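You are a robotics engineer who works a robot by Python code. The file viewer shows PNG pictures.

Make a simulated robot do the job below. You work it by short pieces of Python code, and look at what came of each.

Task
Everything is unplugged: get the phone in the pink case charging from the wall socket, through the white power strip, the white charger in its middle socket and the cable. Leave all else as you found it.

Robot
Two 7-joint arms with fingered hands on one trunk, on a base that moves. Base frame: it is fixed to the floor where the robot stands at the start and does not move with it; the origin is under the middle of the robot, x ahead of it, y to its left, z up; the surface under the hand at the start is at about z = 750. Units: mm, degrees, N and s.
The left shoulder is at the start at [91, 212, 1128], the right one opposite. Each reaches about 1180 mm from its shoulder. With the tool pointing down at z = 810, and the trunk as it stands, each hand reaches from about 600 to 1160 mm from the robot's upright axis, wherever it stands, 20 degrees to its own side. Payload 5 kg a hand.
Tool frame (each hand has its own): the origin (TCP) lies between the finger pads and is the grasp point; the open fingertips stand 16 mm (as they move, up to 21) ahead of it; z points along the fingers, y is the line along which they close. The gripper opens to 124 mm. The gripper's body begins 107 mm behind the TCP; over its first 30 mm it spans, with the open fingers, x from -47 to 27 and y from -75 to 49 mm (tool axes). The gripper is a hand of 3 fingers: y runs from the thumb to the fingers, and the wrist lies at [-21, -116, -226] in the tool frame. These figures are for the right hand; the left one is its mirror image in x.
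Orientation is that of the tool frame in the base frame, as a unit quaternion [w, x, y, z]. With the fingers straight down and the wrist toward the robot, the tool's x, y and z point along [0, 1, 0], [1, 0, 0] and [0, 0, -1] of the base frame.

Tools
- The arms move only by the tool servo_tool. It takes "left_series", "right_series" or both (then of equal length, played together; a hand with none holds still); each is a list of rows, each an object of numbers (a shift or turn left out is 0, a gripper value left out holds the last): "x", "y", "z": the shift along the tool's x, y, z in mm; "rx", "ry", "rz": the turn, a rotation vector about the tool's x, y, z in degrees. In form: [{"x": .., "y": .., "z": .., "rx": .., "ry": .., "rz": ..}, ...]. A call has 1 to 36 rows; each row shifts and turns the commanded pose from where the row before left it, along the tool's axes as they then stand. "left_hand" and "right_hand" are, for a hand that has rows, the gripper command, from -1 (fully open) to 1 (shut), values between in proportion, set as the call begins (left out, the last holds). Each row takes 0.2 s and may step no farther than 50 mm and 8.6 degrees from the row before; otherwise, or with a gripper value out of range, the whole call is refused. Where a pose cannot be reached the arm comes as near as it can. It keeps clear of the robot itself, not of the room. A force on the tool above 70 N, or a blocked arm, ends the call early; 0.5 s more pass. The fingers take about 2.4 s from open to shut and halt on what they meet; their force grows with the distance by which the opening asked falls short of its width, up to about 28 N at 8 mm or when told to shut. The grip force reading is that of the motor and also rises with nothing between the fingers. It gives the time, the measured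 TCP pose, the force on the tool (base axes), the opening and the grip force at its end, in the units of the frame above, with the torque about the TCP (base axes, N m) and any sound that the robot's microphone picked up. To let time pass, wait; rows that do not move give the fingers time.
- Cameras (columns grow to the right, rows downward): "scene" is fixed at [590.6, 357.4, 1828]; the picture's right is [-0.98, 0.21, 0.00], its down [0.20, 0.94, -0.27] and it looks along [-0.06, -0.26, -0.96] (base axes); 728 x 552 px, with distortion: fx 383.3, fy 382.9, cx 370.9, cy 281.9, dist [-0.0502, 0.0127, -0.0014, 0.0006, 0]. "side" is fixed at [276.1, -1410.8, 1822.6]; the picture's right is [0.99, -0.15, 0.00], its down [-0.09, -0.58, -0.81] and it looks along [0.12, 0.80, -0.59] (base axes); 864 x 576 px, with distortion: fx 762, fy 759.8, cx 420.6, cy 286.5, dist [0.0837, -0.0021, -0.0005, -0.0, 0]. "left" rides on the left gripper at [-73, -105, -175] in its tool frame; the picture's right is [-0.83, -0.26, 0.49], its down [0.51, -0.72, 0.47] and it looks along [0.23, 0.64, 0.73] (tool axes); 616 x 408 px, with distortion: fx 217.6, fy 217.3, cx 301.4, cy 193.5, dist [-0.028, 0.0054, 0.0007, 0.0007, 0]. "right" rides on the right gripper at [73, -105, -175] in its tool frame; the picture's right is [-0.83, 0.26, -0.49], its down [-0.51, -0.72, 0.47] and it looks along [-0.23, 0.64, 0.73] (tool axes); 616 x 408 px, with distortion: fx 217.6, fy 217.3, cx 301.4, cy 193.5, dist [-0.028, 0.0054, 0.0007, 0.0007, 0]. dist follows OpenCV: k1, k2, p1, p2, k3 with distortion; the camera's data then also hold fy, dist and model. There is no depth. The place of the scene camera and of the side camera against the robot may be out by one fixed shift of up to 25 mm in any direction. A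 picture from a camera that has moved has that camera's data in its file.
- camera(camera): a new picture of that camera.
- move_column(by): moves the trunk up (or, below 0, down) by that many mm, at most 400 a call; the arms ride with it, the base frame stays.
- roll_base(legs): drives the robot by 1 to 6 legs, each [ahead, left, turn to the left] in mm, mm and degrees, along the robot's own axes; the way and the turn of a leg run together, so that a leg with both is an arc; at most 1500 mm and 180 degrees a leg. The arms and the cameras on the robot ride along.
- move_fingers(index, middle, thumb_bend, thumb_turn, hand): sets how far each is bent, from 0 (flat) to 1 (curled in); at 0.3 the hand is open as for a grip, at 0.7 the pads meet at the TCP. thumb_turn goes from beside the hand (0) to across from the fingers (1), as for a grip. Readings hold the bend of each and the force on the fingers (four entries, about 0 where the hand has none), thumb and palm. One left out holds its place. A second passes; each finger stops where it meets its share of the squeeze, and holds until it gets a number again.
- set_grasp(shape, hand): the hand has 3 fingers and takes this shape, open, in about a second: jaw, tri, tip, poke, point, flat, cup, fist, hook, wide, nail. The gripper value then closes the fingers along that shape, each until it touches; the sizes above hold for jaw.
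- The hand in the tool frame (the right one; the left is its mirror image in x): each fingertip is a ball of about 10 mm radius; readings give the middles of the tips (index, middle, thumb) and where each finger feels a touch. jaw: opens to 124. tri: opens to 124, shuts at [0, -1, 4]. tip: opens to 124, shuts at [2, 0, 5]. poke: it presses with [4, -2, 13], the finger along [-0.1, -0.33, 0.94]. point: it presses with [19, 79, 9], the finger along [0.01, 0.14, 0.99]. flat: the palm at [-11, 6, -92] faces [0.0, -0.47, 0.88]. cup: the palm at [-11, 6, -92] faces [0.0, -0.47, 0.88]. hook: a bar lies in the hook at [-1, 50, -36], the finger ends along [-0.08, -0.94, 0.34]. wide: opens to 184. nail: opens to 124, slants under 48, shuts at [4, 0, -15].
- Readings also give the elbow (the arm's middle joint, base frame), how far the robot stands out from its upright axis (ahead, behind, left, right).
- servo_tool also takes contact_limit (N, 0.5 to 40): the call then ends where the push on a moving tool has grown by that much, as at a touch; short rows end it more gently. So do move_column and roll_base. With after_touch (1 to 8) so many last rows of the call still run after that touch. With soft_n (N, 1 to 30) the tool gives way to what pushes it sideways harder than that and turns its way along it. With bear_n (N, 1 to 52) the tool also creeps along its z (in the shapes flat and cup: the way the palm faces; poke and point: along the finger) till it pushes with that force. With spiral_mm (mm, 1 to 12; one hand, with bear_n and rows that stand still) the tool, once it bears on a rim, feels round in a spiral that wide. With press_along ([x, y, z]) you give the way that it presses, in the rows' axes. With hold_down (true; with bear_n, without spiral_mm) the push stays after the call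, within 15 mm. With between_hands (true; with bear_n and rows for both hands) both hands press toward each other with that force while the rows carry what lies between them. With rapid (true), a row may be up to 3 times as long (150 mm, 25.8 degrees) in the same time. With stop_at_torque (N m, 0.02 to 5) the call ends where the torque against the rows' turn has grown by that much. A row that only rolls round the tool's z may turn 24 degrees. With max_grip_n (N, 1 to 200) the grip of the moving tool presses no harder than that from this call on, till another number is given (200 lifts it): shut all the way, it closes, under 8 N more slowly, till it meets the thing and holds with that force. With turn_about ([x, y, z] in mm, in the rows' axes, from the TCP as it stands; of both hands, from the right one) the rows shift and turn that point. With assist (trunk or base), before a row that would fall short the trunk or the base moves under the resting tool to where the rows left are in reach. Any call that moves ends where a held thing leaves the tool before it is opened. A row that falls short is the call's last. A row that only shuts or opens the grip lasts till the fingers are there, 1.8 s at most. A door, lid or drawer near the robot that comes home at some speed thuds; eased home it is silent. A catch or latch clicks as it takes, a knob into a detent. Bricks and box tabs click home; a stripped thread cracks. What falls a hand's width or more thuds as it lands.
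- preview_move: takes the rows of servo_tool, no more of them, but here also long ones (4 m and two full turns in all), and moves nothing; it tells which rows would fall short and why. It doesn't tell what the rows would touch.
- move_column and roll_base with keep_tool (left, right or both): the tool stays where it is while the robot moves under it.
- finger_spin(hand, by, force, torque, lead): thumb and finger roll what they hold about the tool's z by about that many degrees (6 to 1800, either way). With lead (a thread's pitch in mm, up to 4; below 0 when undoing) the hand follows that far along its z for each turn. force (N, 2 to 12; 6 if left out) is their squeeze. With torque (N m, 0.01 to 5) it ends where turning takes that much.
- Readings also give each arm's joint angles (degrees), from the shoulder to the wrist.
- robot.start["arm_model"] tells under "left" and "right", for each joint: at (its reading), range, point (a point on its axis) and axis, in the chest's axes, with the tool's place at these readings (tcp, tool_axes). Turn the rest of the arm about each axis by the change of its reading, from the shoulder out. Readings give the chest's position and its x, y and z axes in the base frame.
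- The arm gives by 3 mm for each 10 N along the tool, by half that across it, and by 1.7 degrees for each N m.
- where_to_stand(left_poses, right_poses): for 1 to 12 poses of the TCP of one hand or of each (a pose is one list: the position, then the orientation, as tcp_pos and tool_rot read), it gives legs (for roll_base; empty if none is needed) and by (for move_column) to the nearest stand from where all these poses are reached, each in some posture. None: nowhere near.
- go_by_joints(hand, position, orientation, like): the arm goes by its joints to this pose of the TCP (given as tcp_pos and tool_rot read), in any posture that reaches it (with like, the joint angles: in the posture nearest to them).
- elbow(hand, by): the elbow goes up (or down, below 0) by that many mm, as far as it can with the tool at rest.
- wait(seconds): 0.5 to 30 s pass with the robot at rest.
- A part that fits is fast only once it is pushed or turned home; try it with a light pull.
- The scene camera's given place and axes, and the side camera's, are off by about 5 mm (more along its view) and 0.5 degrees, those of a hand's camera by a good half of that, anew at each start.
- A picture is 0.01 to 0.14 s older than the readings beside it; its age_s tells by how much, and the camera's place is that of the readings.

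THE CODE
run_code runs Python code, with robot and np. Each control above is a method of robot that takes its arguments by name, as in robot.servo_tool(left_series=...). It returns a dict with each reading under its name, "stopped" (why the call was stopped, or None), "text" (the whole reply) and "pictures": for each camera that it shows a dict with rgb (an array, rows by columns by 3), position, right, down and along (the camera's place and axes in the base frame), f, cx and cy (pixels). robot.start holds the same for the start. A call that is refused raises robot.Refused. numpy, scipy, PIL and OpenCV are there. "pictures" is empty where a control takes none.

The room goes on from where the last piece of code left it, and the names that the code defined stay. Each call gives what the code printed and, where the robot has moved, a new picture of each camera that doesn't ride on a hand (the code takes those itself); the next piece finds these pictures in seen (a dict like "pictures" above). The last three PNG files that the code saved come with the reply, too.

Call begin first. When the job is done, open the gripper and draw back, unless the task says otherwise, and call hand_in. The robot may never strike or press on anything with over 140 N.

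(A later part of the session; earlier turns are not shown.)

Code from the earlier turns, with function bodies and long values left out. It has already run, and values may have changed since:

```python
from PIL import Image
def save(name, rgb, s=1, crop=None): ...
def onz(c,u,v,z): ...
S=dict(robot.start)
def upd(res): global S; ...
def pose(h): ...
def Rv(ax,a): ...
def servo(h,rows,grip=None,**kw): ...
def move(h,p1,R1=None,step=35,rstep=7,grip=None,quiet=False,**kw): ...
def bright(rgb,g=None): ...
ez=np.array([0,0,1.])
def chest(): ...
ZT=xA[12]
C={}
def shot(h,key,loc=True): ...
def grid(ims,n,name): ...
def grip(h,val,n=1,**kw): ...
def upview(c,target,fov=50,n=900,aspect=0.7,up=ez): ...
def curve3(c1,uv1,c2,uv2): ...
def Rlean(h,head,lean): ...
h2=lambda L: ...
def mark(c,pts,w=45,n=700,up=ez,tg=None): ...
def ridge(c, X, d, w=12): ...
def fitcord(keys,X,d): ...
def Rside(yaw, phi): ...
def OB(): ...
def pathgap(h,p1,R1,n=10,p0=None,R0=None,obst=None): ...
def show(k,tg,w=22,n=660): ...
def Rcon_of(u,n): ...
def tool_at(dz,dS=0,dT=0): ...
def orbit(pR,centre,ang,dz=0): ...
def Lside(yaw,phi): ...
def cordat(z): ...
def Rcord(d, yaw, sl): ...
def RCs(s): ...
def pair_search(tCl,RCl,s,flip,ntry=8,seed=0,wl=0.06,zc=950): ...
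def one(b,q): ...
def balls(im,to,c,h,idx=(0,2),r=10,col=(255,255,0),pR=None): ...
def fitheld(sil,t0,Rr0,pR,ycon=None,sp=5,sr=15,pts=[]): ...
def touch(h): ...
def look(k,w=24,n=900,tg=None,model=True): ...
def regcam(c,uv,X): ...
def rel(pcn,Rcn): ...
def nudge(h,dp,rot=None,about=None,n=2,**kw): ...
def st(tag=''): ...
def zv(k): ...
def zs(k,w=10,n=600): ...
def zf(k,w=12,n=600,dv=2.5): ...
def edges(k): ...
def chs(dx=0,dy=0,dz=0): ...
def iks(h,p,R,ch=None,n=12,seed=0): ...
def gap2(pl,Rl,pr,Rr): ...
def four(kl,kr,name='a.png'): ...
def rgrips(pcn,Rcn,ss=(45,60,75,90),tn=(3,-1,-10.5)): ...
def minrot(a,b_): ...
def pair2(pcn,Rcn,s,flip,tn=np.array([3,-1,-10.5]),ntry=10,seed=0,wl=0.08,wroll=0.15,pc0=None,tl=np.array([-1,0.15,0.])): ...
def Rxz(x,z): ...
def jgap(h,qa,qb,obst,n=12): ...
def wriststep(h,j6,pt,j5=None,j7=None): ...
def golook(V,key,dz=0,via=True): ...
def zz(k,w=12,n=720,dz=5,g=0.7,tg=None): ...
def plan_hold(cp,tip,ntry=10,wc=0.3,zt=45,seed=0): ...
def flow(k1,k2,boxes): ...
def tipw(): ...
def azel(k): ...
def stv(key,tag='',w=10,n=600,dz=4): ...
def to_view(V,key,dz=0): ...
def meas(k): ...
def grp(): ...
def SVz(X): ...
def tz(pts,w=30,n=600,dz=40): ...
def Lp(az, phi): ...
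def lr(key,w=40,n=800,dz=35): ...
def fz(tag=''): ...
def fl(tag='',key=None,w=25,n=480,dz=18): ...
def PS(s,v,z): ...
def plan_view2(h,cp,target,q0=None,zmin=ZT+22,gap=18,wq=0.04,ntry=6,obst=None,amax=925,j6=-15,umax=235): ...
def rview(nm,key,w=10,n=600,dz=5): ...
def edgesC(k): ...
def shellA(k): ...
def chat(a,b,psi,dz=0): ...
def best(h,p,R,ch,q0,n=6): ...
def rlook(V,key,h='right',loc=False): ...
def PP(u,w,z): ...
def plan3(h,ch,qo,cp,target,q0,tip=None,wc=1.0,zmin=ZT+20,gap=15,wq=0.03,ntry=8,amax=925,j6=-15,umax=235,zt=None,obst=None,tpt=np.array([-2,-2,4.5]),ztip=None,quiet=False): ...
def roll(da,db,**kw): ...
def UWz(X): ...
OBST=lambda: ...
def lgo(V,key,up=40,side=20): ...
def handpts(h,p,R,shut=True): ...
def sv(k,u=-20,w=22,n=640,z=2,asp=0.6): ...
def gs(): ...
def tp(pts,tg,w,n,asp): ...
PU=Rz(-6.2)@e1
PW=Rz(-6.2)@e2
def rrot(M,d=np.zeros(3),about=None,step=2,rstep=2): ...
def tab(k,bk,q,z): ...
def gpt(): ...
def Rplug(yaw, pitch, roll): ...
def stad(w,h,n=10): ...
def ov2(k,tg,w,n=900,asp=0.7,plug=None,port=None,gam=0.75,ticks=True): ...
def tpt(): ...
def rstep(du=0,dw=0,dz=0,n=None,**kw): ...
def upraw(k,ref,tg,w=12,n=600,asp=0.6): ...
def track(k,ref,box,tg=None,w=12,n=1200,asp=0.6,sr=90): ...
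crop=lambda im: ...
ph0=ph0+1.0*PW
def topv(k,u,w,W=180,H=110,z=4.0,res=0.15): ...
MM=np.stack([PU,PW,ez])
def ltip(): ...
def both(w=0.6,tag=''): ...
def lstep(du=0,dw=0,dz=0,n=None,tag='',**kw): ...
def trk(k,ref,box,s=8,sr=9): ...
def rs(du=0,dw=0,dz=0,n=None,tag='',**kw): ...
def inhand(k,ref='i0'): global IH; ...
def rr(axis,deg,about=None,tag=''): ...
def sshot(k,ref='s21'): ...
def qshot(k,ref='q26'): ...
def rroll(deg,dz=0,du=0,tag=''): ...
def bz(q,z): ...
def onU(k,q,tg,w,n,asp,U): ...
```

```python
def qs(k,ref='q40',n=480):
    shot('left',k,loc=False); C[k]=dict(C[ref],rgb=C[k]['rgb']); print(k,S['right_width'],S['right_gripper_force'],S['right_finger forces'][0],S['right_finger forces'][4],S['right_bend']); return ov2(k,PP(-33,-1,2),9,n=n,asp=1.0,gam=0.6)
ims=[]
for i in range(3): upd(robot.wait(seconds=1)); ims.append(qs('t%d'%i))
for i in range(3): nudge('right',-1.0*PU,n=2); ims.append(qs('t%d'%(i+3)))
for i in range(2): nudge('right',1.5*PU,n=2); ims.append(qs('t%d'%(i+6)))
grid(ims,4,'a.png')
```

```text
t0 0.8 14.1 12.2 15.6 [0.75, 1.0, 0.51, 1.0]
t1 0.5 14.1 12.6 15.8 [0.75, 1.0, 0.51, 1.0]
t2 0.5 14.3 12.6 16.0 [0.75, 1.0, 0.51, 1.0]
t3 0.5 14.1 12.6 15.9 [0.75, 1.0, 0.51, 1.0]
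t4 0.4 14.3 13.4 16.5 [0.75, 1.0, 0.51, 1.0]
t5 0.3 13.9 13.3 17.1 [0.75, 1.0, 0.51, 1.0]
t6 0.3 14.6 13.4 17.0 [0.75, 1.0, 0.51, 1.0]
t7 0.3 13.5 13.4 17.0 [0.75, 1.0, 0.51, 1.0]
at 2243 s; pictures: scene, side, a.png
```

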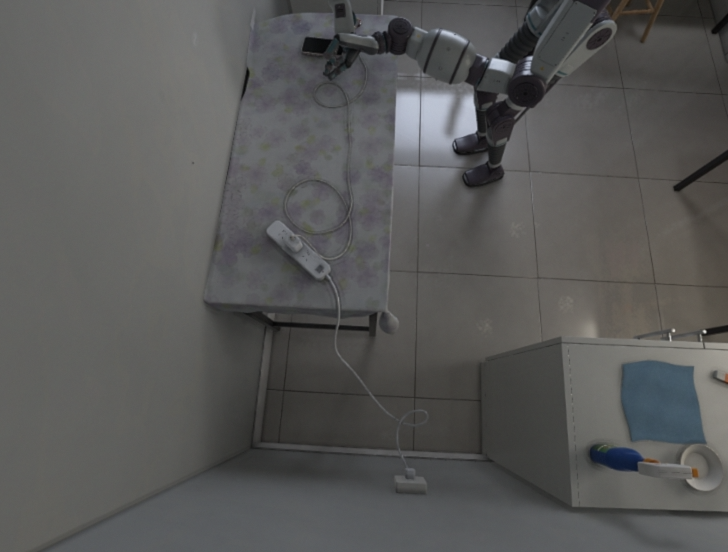

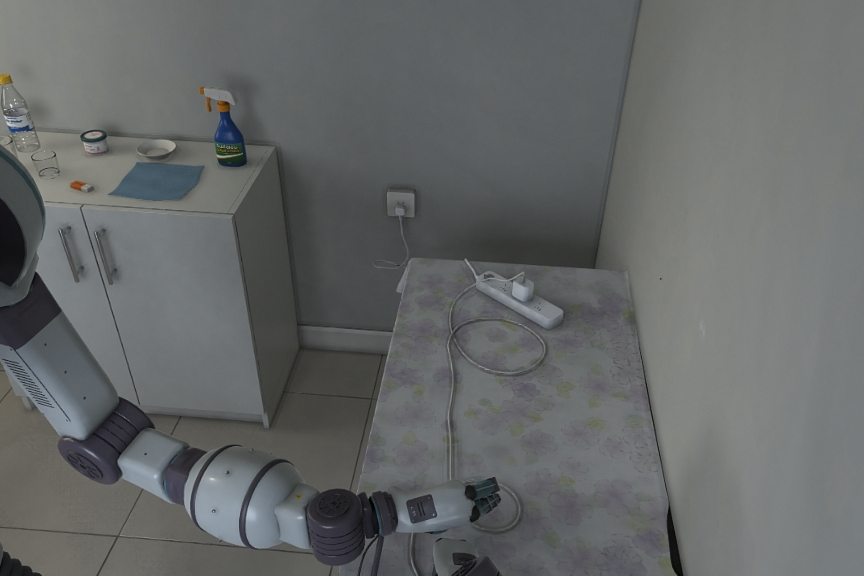

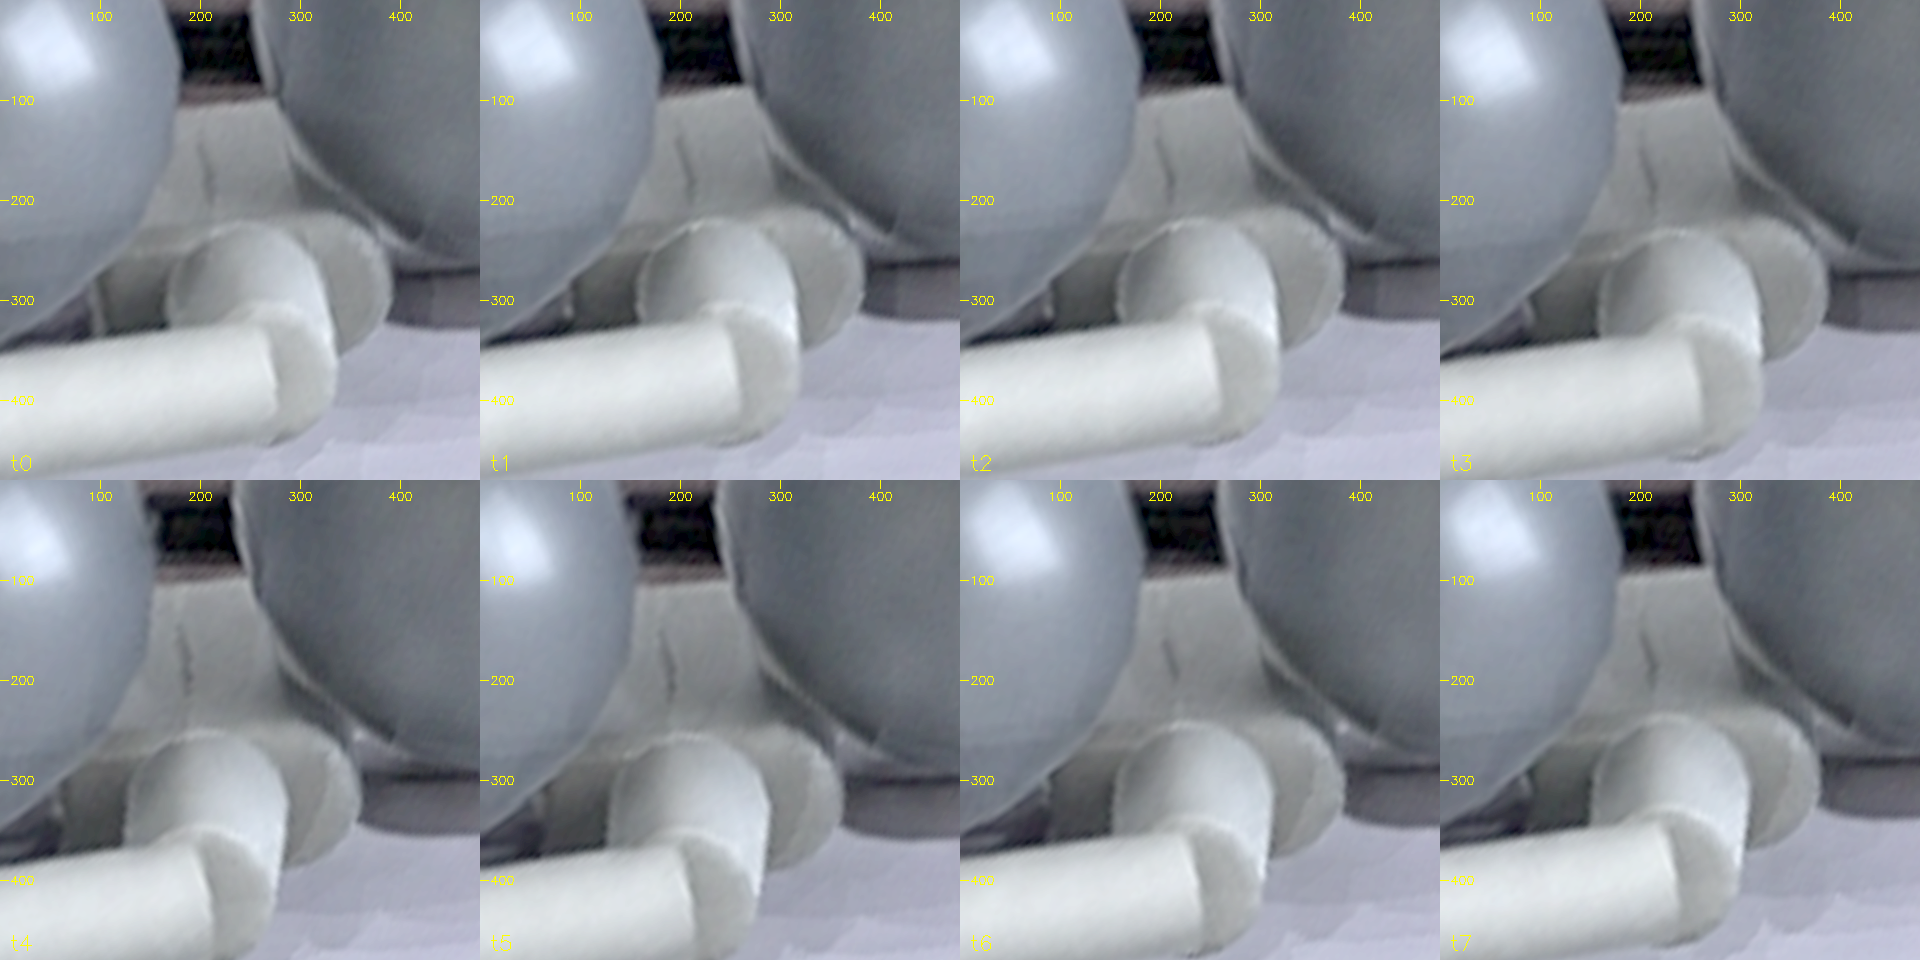

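```python
grip('right',1.0,4,max_grip_n=10); ims=[qs('t0')]
rrot(Rv(ez,2)@Rv(PW,1.5)@Rv(PU,5),step=1,rstep=1); both(); ims.append(qs('t1'))
for i in range(2): upd(robot.wait(seconds=2)); ims.append(qs('t%d'%(i+2)))
grid(ims,4,'b.png'); Image.fromarray(ov2('t3',PP(-33,0,2),11,n=900,asp=0.95,gam=0.6)).save('a.png')
```

```text
t0 0.5 10.3 9.7 13.0 [0.75, 1.0, 0.51, 1.0]
 R [-11.8   3.8  -0.3] [-0.2  0.3 -0.5]  L [ 33.9 164.5  53. ] [-0.1 -0.3  0. ] w 0.6  []
t1 0.6 9.8 9.9 12.8 [0.75, 1.0, 0.51, 1.0]
t2 0.6 9.6 9.9 12.8 [0.75, 1.0, 0.51, 1.0]
t3 0.6 10.3 10.0 12.8 [0.75, 1.0, 0.51, 1.0]
at 2254 s; pictures: scene, side, b.png, a.png
```

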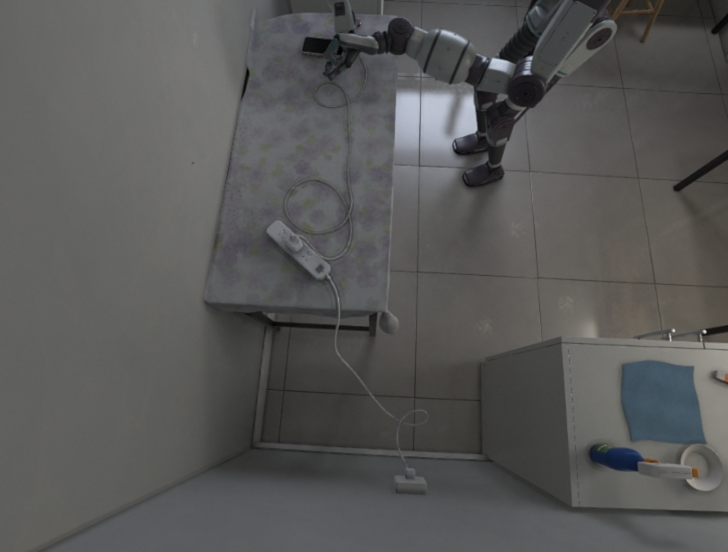

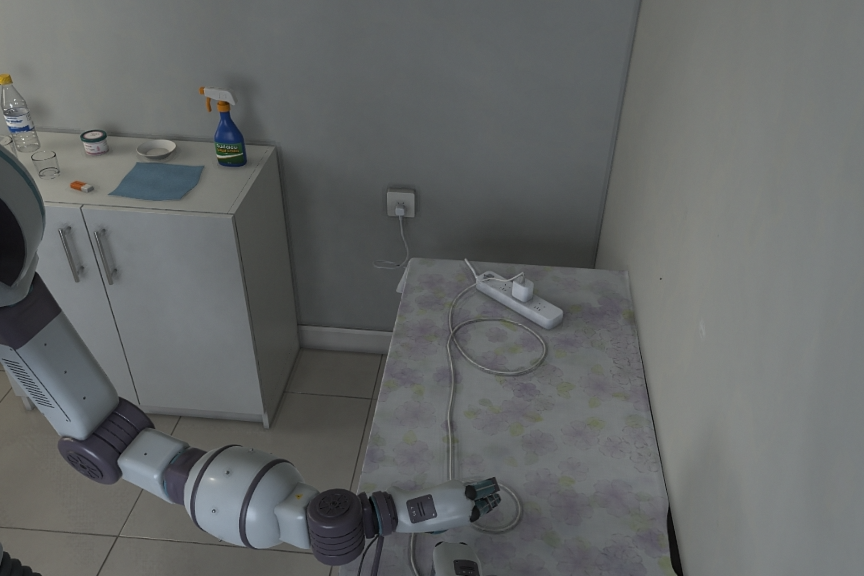

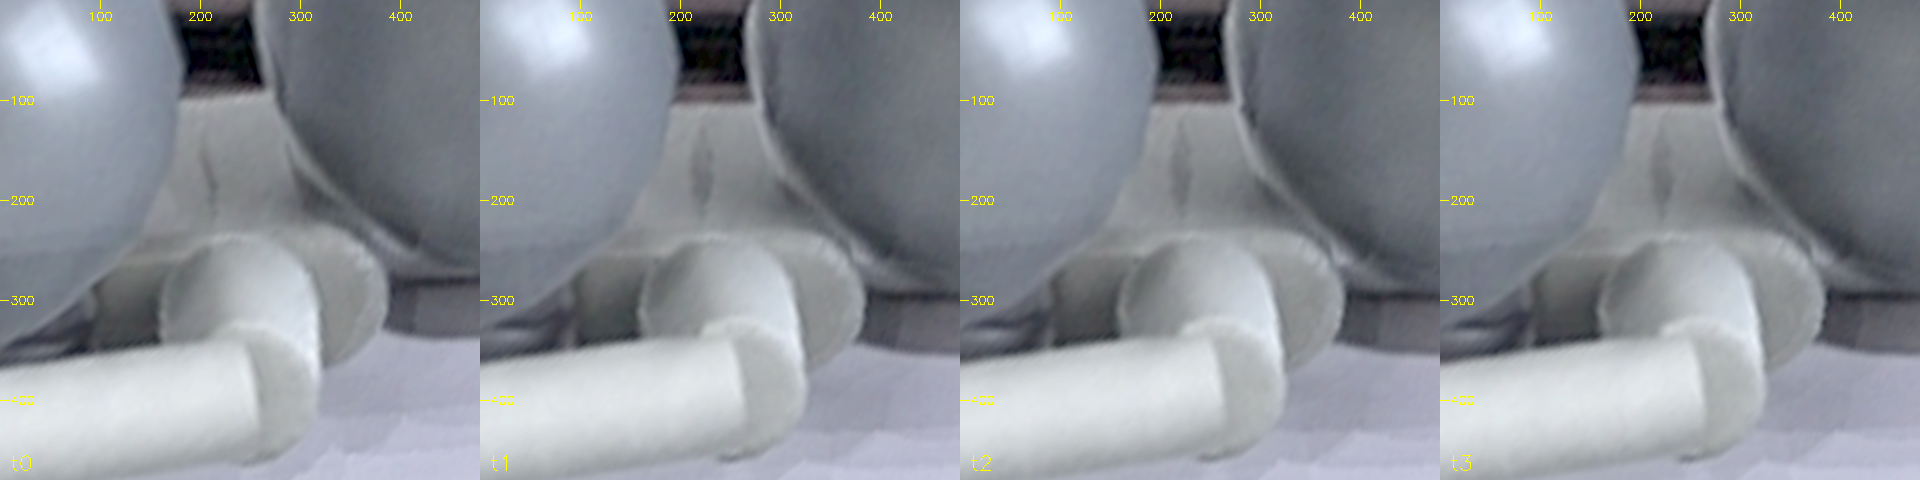

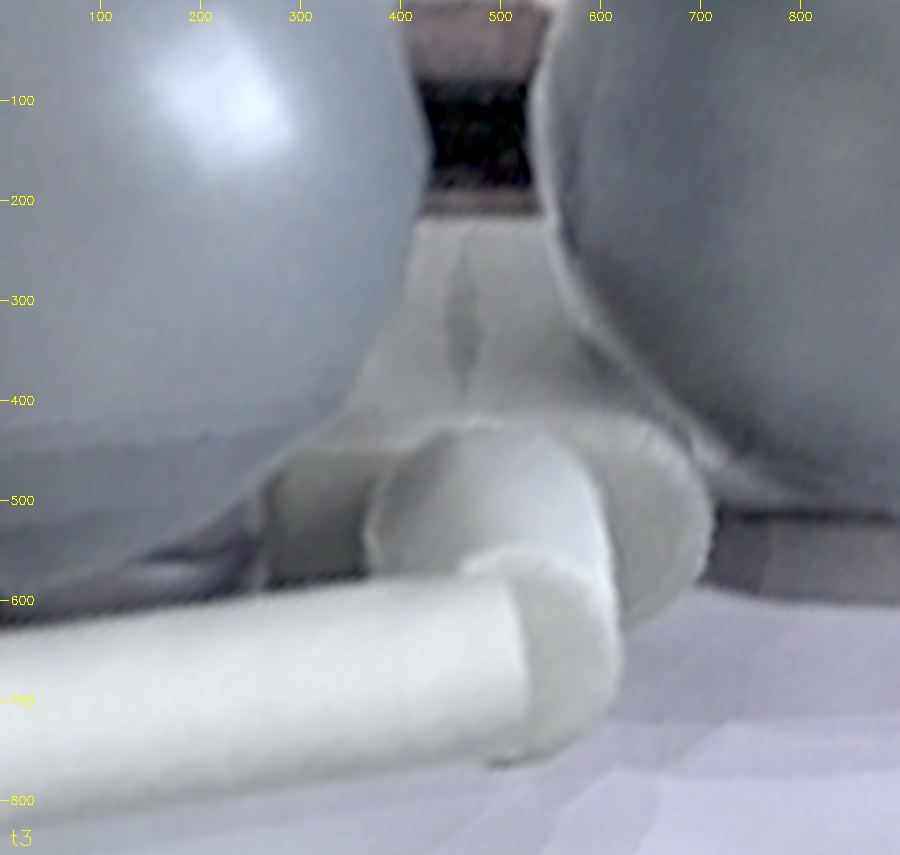

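```python
rrot(Rv(ez,-2.3)@Rv(PU,0.8),d=0.7*PW,step=1,rstep=1); both(); qs('t4')
Image.fromarray(ov2('t4',PP(-33,0,2),11,n=900,asp=0.95,gam=0.6)).save('b.png')
qo=S['right_joint angles']
V2=plan3('left',chest(),qo,PP(-95,2,85),PP(-8,0,0),[30,4,-27,93,-40,-26,45],ntry=1,gap=12,j6=-16)
V1=plan3('left',chest(),qo,PP(-3,125,17),PP(-8,0,0),[64,8,-58,46,-30,58,35],ntry=1,gap=9,j6=120)
p0,R0=pose('left'); w0=V2[0]+35*PW+10*PU+30*ez; w1=V1[0]+45*ez+15*PW+25*PU
move('left',p0+15*PW-10*PU+15*ez,R0,step=12,quiet=True)
assert pathgap('left',w0,V2[1])>10
move('left',w0,V2[1],step=25,rstep=5,quiet=True)
assert pathgap('left',w1,V1[1])>10
move('left',w1,V1[1],step=25,rstep=5,quiet=True); move('left',V1[0],V1[1],step=10); both()
c=shot('left','s42',loc=False); print(UWz(c['position']))
Image.fromarray(ov2('s42',PP(-10,0,0),18,n=1300,asp=0.55,gam=0.8)).save('a.png')
```

```text
R [-12.8   3.7   1.1] [0.3 0.3 0.2]  L [ 33.9 164.5  53. ] [-0.   0.5 -0.3] w 0.6  []
t4 0.6 10.2 9.9 12.8 [0.75, 1.0, 0.51, 1.0]
   cost 0 cam [-95.   2.  85.] tcp [ 89. 107.  47.] z [ 0.7   0.18 -0.7 ] y [0.7  0.01 0.71] q [ 31.   7. -31.  92. -40. -25.  45.] gap 15 uv [500. 307.]
   cost 0 cam [ -3. 125.  17.] tcp [150. -22.  55.] z [ 0.65 -0.62 -0.44] y [-0.15 -0.68  0.72] q [ 65.   9. -58.  46. -30.  58.  35.] gap 22 uv [471.  87.]
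path gap 38 zmin 780 amax 733 rot 35
path gap 41 zmin 799 amax 792 rot 78
left t 2267.8 p [ 550.8 -863.3  810.3] y [-0.38 -0.58  0.72] z [ 0.41 -0.8  -0.44] F [0.9, 0.0, -0.8] w 0.0 g 9.6 J [63.2, 8.8, -53.3, 46.3, -34.8, 58.4, 36.3] el [145.1, -428.6, 984.0] stop None
   err [-0.5  -0.17 -0.85] 0.58
 R [-12.2   3.5   0.5] [-0.2 -0.1  0.1]  L [148.8 -31.6  54.5] [0.4 0.1 0.1] w 1.0  []
[ -4.4 123.   16.9]
at 2269 s; pictures: scene, side, b.png, a.png
```

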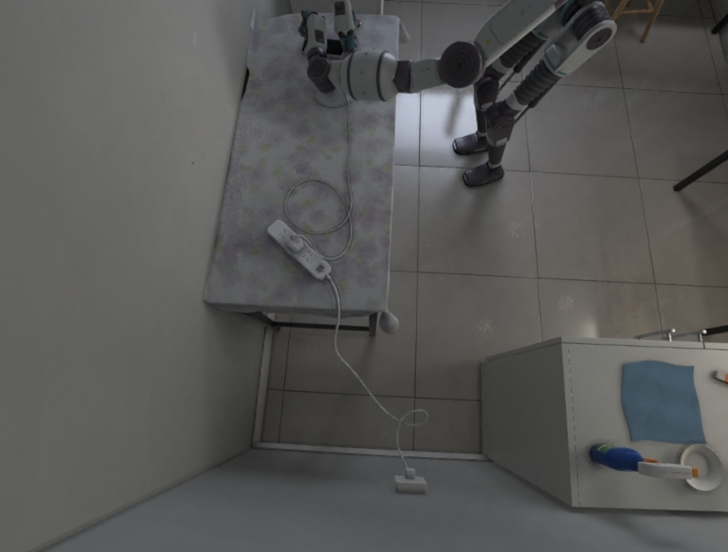

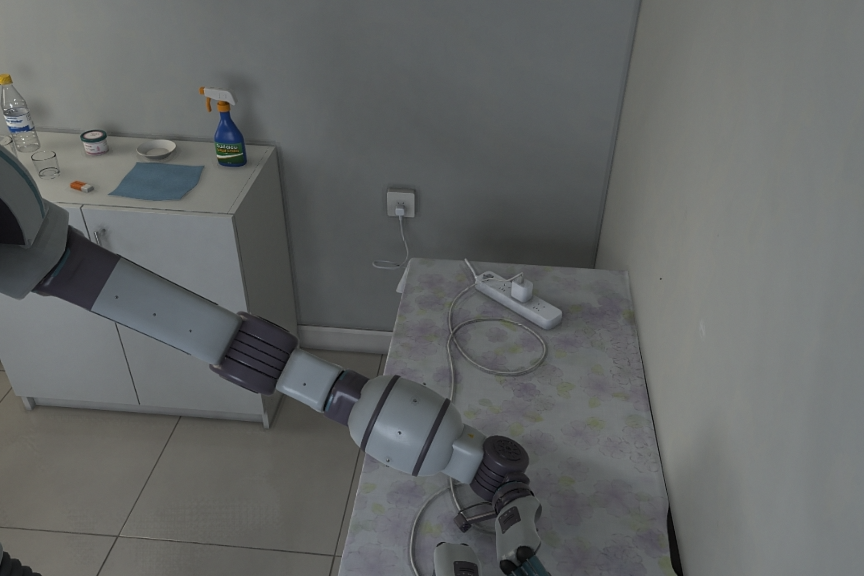

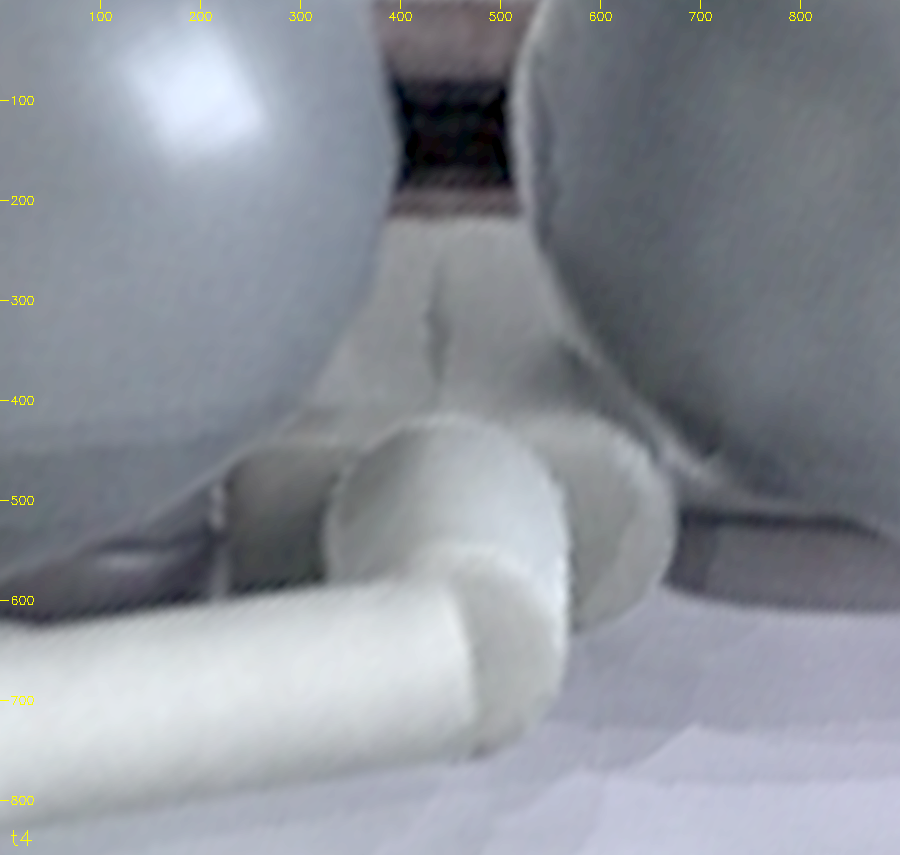

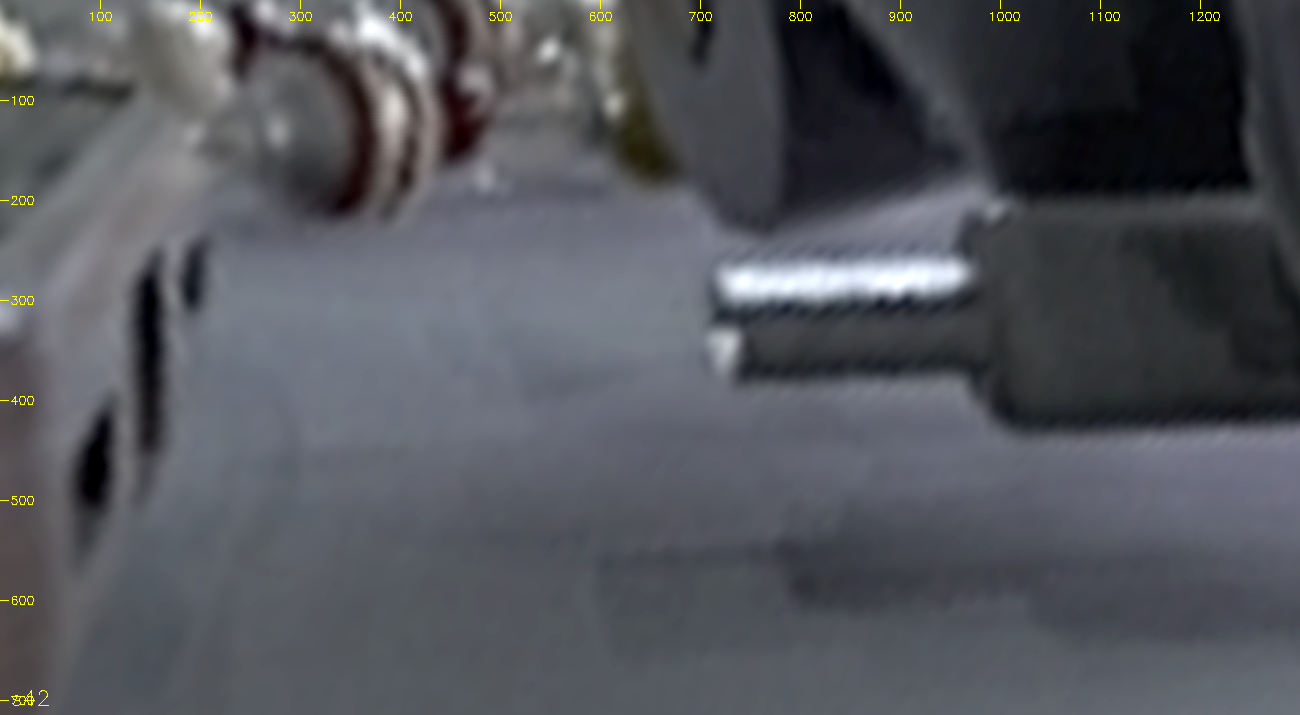

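```python
p,R=pose('right'); TP=R.T@(PP(-12.5,0,1.0)-p); print(TP)
def rs(du=0,dw=0,dz=0,n=None,tag='',tr=False,**kw):
    d=du*PU+dw*PW+dz*ez; p,R=pose('right'); n=n or max(1,int(np.ceil(np.linalg.norm(d)/1.0)))
    v=R.T@d/n; servo('right',[dict(x=float(v[0]),y=float(v[1]),z=float(v[2]))]*n,**kw); both(tag=tag)
    if tr: shot('right','ii',loc=False); inhand('ii')
rrot(Rv(PW,-1.3),d=13*PU-0.9*ez,about=tpt(),step=2); both(); gs()
print(pathgap('left',*pose('left')))
c=shot('left','s43',loc=False)
Image.fromarray(ov2('s43',PP(-2,0,0),12,n=1200,asp=0.65,gam=0.8)).save('a.png')
```

```text
[-16.69  -3.13 -10.66]
 R [ 1.9  2.1 -0.3] [ 0.  -0.1  0. ]  L [148.9 -31.5  54.5] [-0.1  0.   0.1] w 1.0  []
  grip 8.6 11.5 9.4 [6.0, 10.0, -12.6] [3.1, -14.4, -15.3] ['right_touch: [[0.8, 2.6, -6.2], -, [2.4, -7.4, -7.6]]']
path gap 10 zmin 752 amax 765 rot 0
9.88203626074008
at 2274 s; pictures: scene, side, a.png
```

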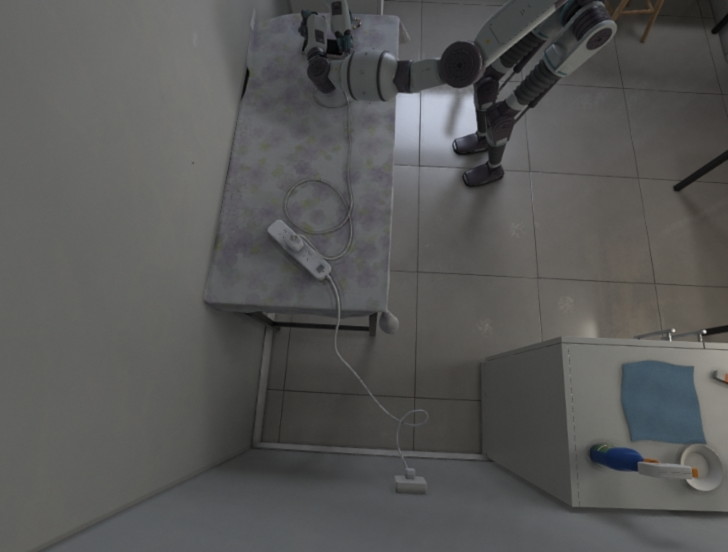

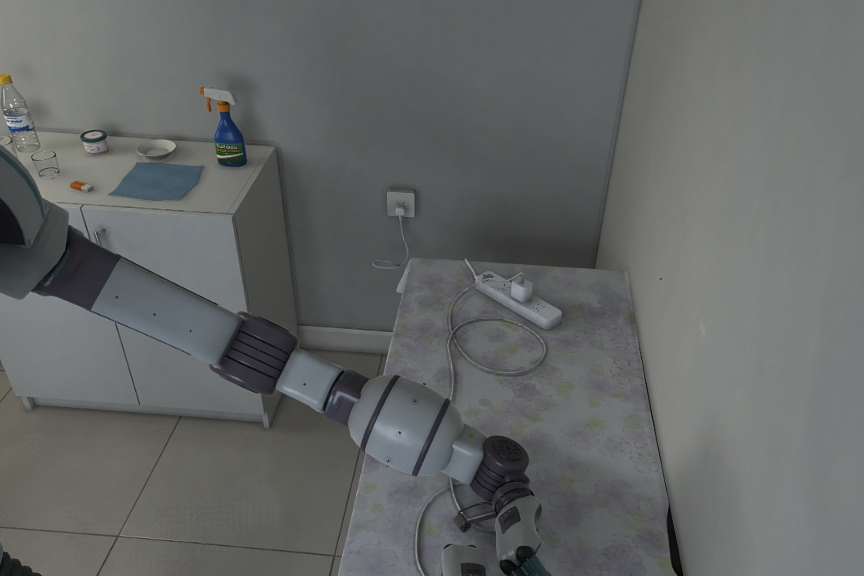

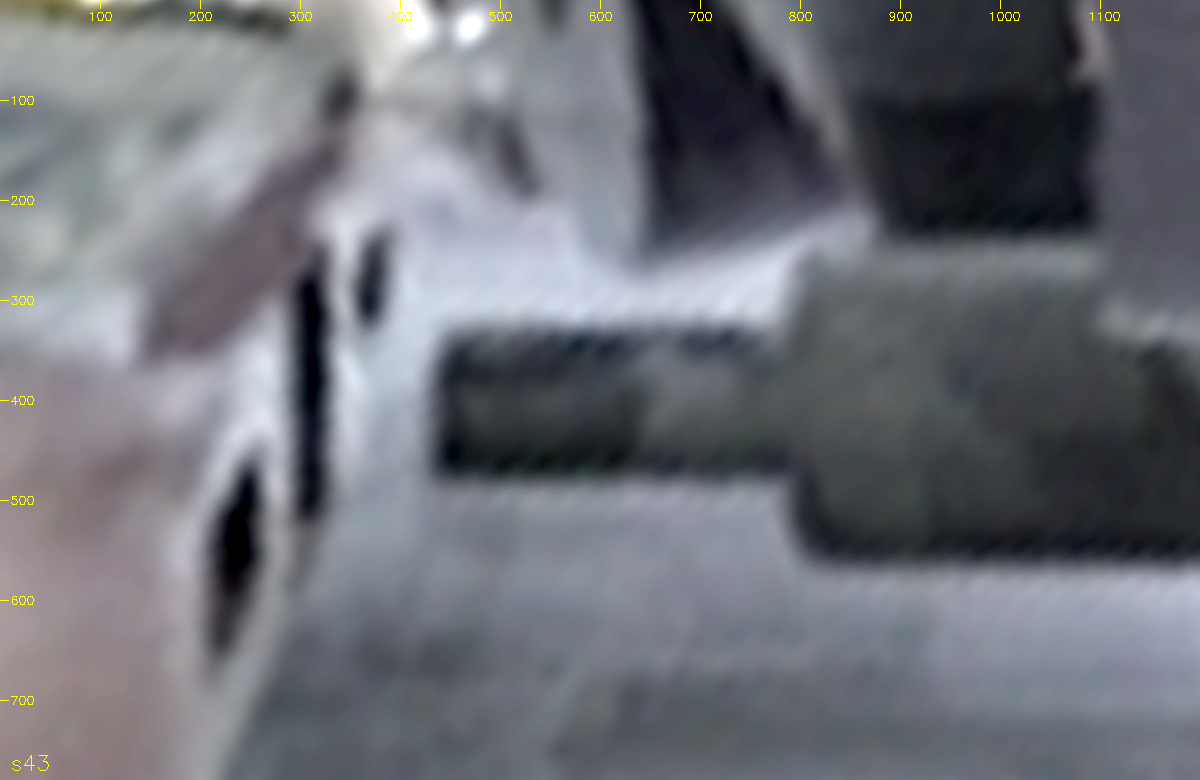

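```python
cr=shot('right','j0',loc=False); save('b.png',bright(cr['rgb']),5,(240,190,450,390))
Image.fromarray(topv('j0',10,-25,W=110,H=90,z=4,res=0.11)).save('a.png')
p,R=pose('right'); print((MM@R).round(2)); print([UWz(p+R@np.array(t)) for t in S['right_fingertips']])
```

```text
[[-0.98 -0.07 -0.2 ]
 [-0.09  0.99  0.11]
 [ 0.19  0.12 -0.97]]
[array([-20.8,  12.9,   7.4]), array([10. , -5. , 59.2]), array([-15.8, -11.3,   6.6])]
at 2276 s; pictures: b.png, a.png
```

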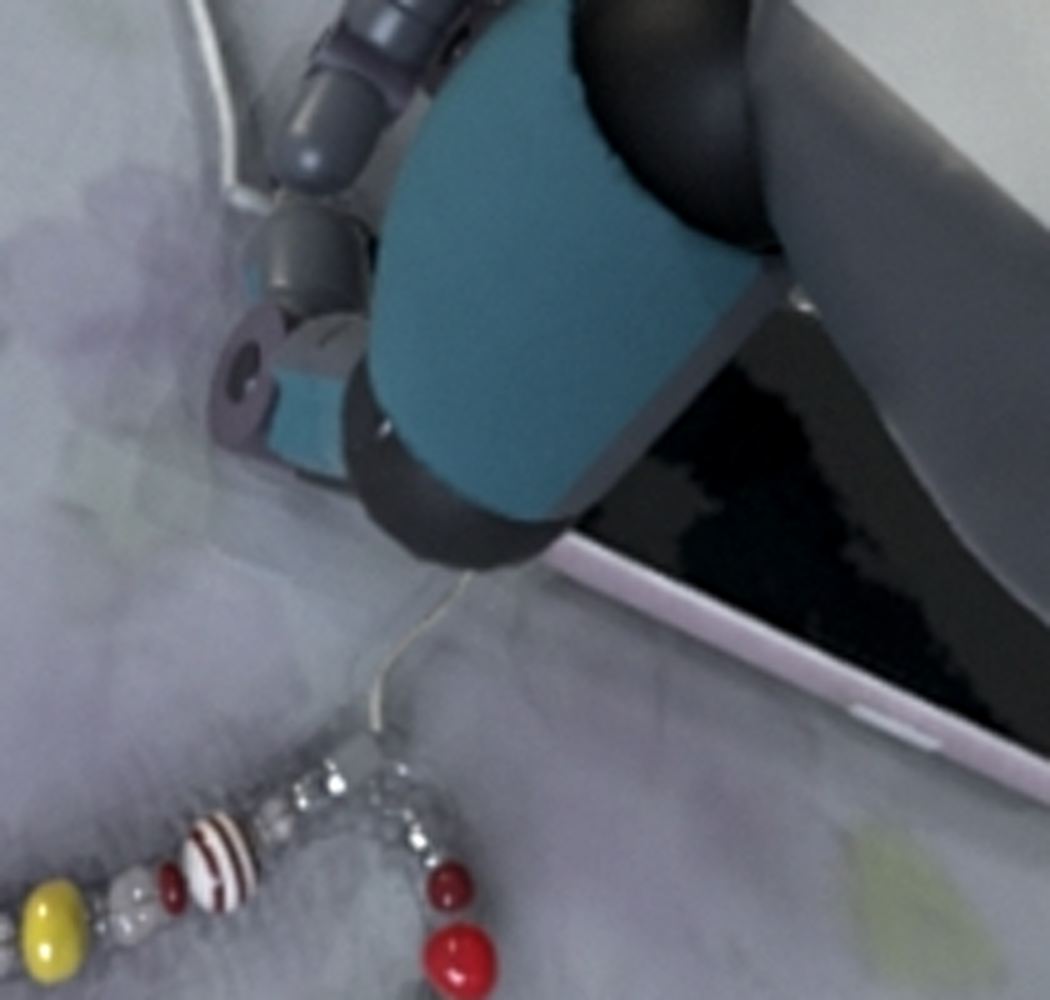

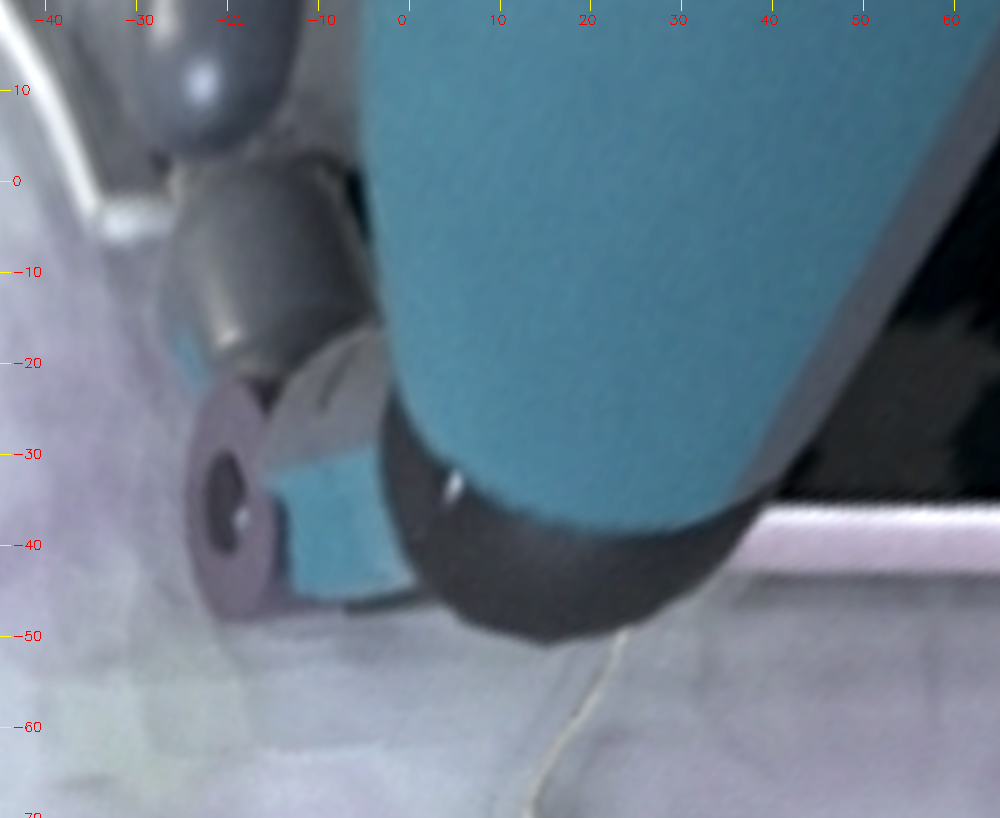

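```python
ph0=ph0+2.5*PU
def to_rear(cp=(-97,4,85),tg=(-10,0,0)):
    V2=plan3('left',chest(),S['right_joint angles'],PP(*cp),PP(*tg),[30,4,-27,93,-40,-26,45],ntry=1,gap=12,j6=-16)
    w0=V2[0]+35*PW+10*PU+30*ez
    assert pathgap('left',w0,V2[1])>10
    move('left',w0,V2[1],step=25,rstep=5,quiet=True); move('left',V2[0],V2[1],step=10,quiet=True); both(); return V2
def from_side():
    p,R=pose('left'); move('left',p+20*PU+8*PW+8*ez,R,step=8,quiet=True); move('left',p+45*ez+10*PW+30*PU,R,step=15,quiet=True)
from_side(); V2=to_rear()
c=shot('left','r44',loc=False); print(UWz(c['position']),S['right_width'])
Image.fromarray(ov2('r44',PP(-14,0,0),19,n=1100,asp=1.05,gam=0.65)).save('a.png')
```

```text
cost 0 cam [-97.   4.  85.] tcp [ 87. 110.  47.] z [ 0.7   0.18 -0.69] y [0.7  0.01 0.71] q [ 31.   7. -31.  92. -40. -25.  45.] gap 17 uv [506. 306.]
path gap 40 zmin 799 amax 796 rot 78
 R [-0.6  2.  -0.3] [ 0.1 -0.2  0.4]  L [ 94.3 106.6  47.1] [-0.  -0.2 -0. ] w 1.5  []
[-97.7   5.4  85.6] 1.5
at 2287 s; pictures: scene, side, a.png
```

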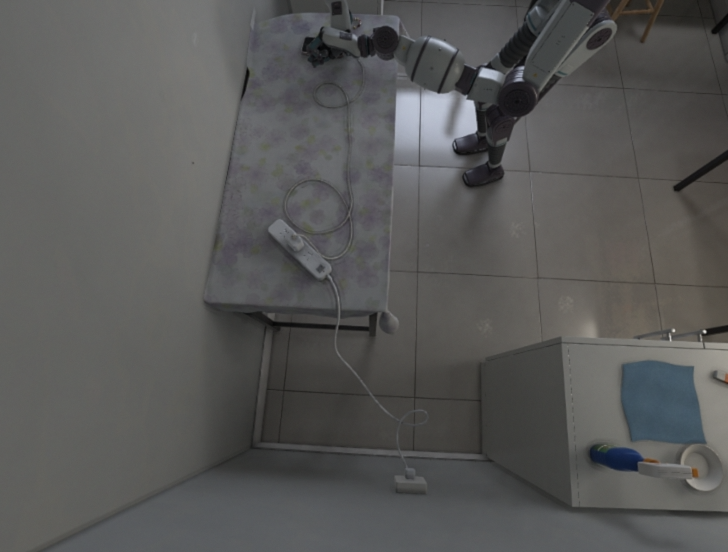

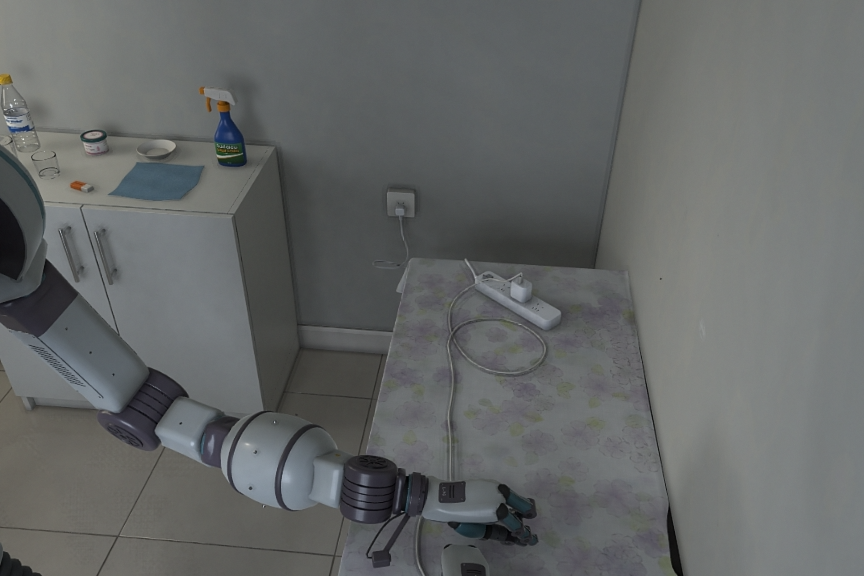

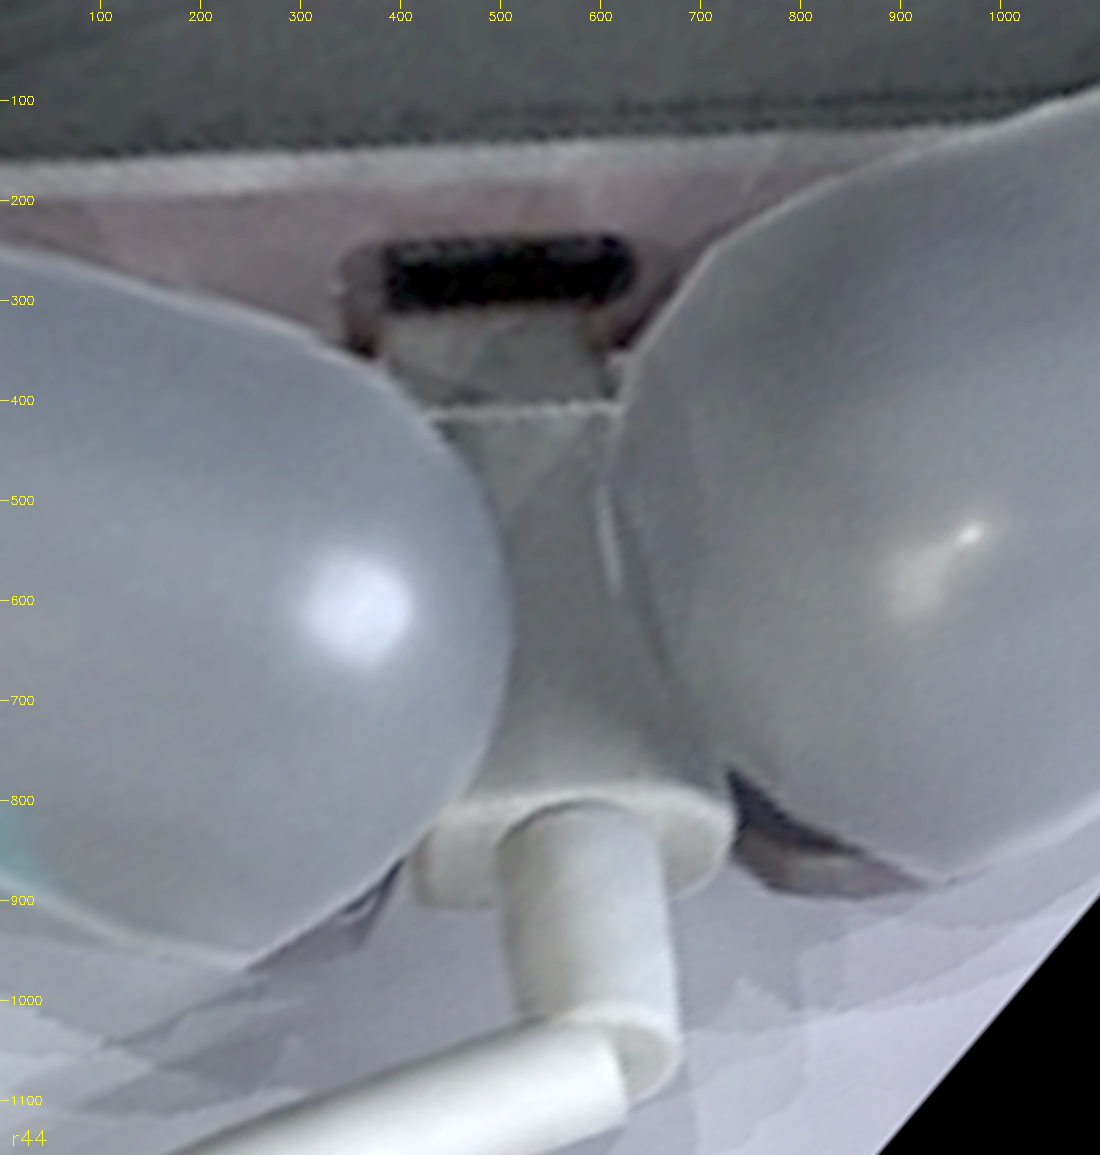

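```python
def rsh(k,ref='r44',n=1100): 
    shot('left',k,loc=False); C[k]=dict(C[ref],rgb=C[k]['rgb']); print(k,'w',S['right_width']); return ov2(k,PP(-14,0,0),19,n=n,asp=1.05,gam=0.65)
rrot(Rv(ez,-2.6),d=0.7*PU-0.2*PW,step=1,rstep=1); both()
Image.fromarray(rsh('r45')).save('a.png')
```

```text
R [-1.   0.6 -0.9] [ 0.3  0.3 -0.2]  L [ 94.4 106.7  47.1] [ 0.  -0.2 -0.2] w 1.5  []
r45 w 1.5
at 2291 s; pictures: scene, side, a.png
```

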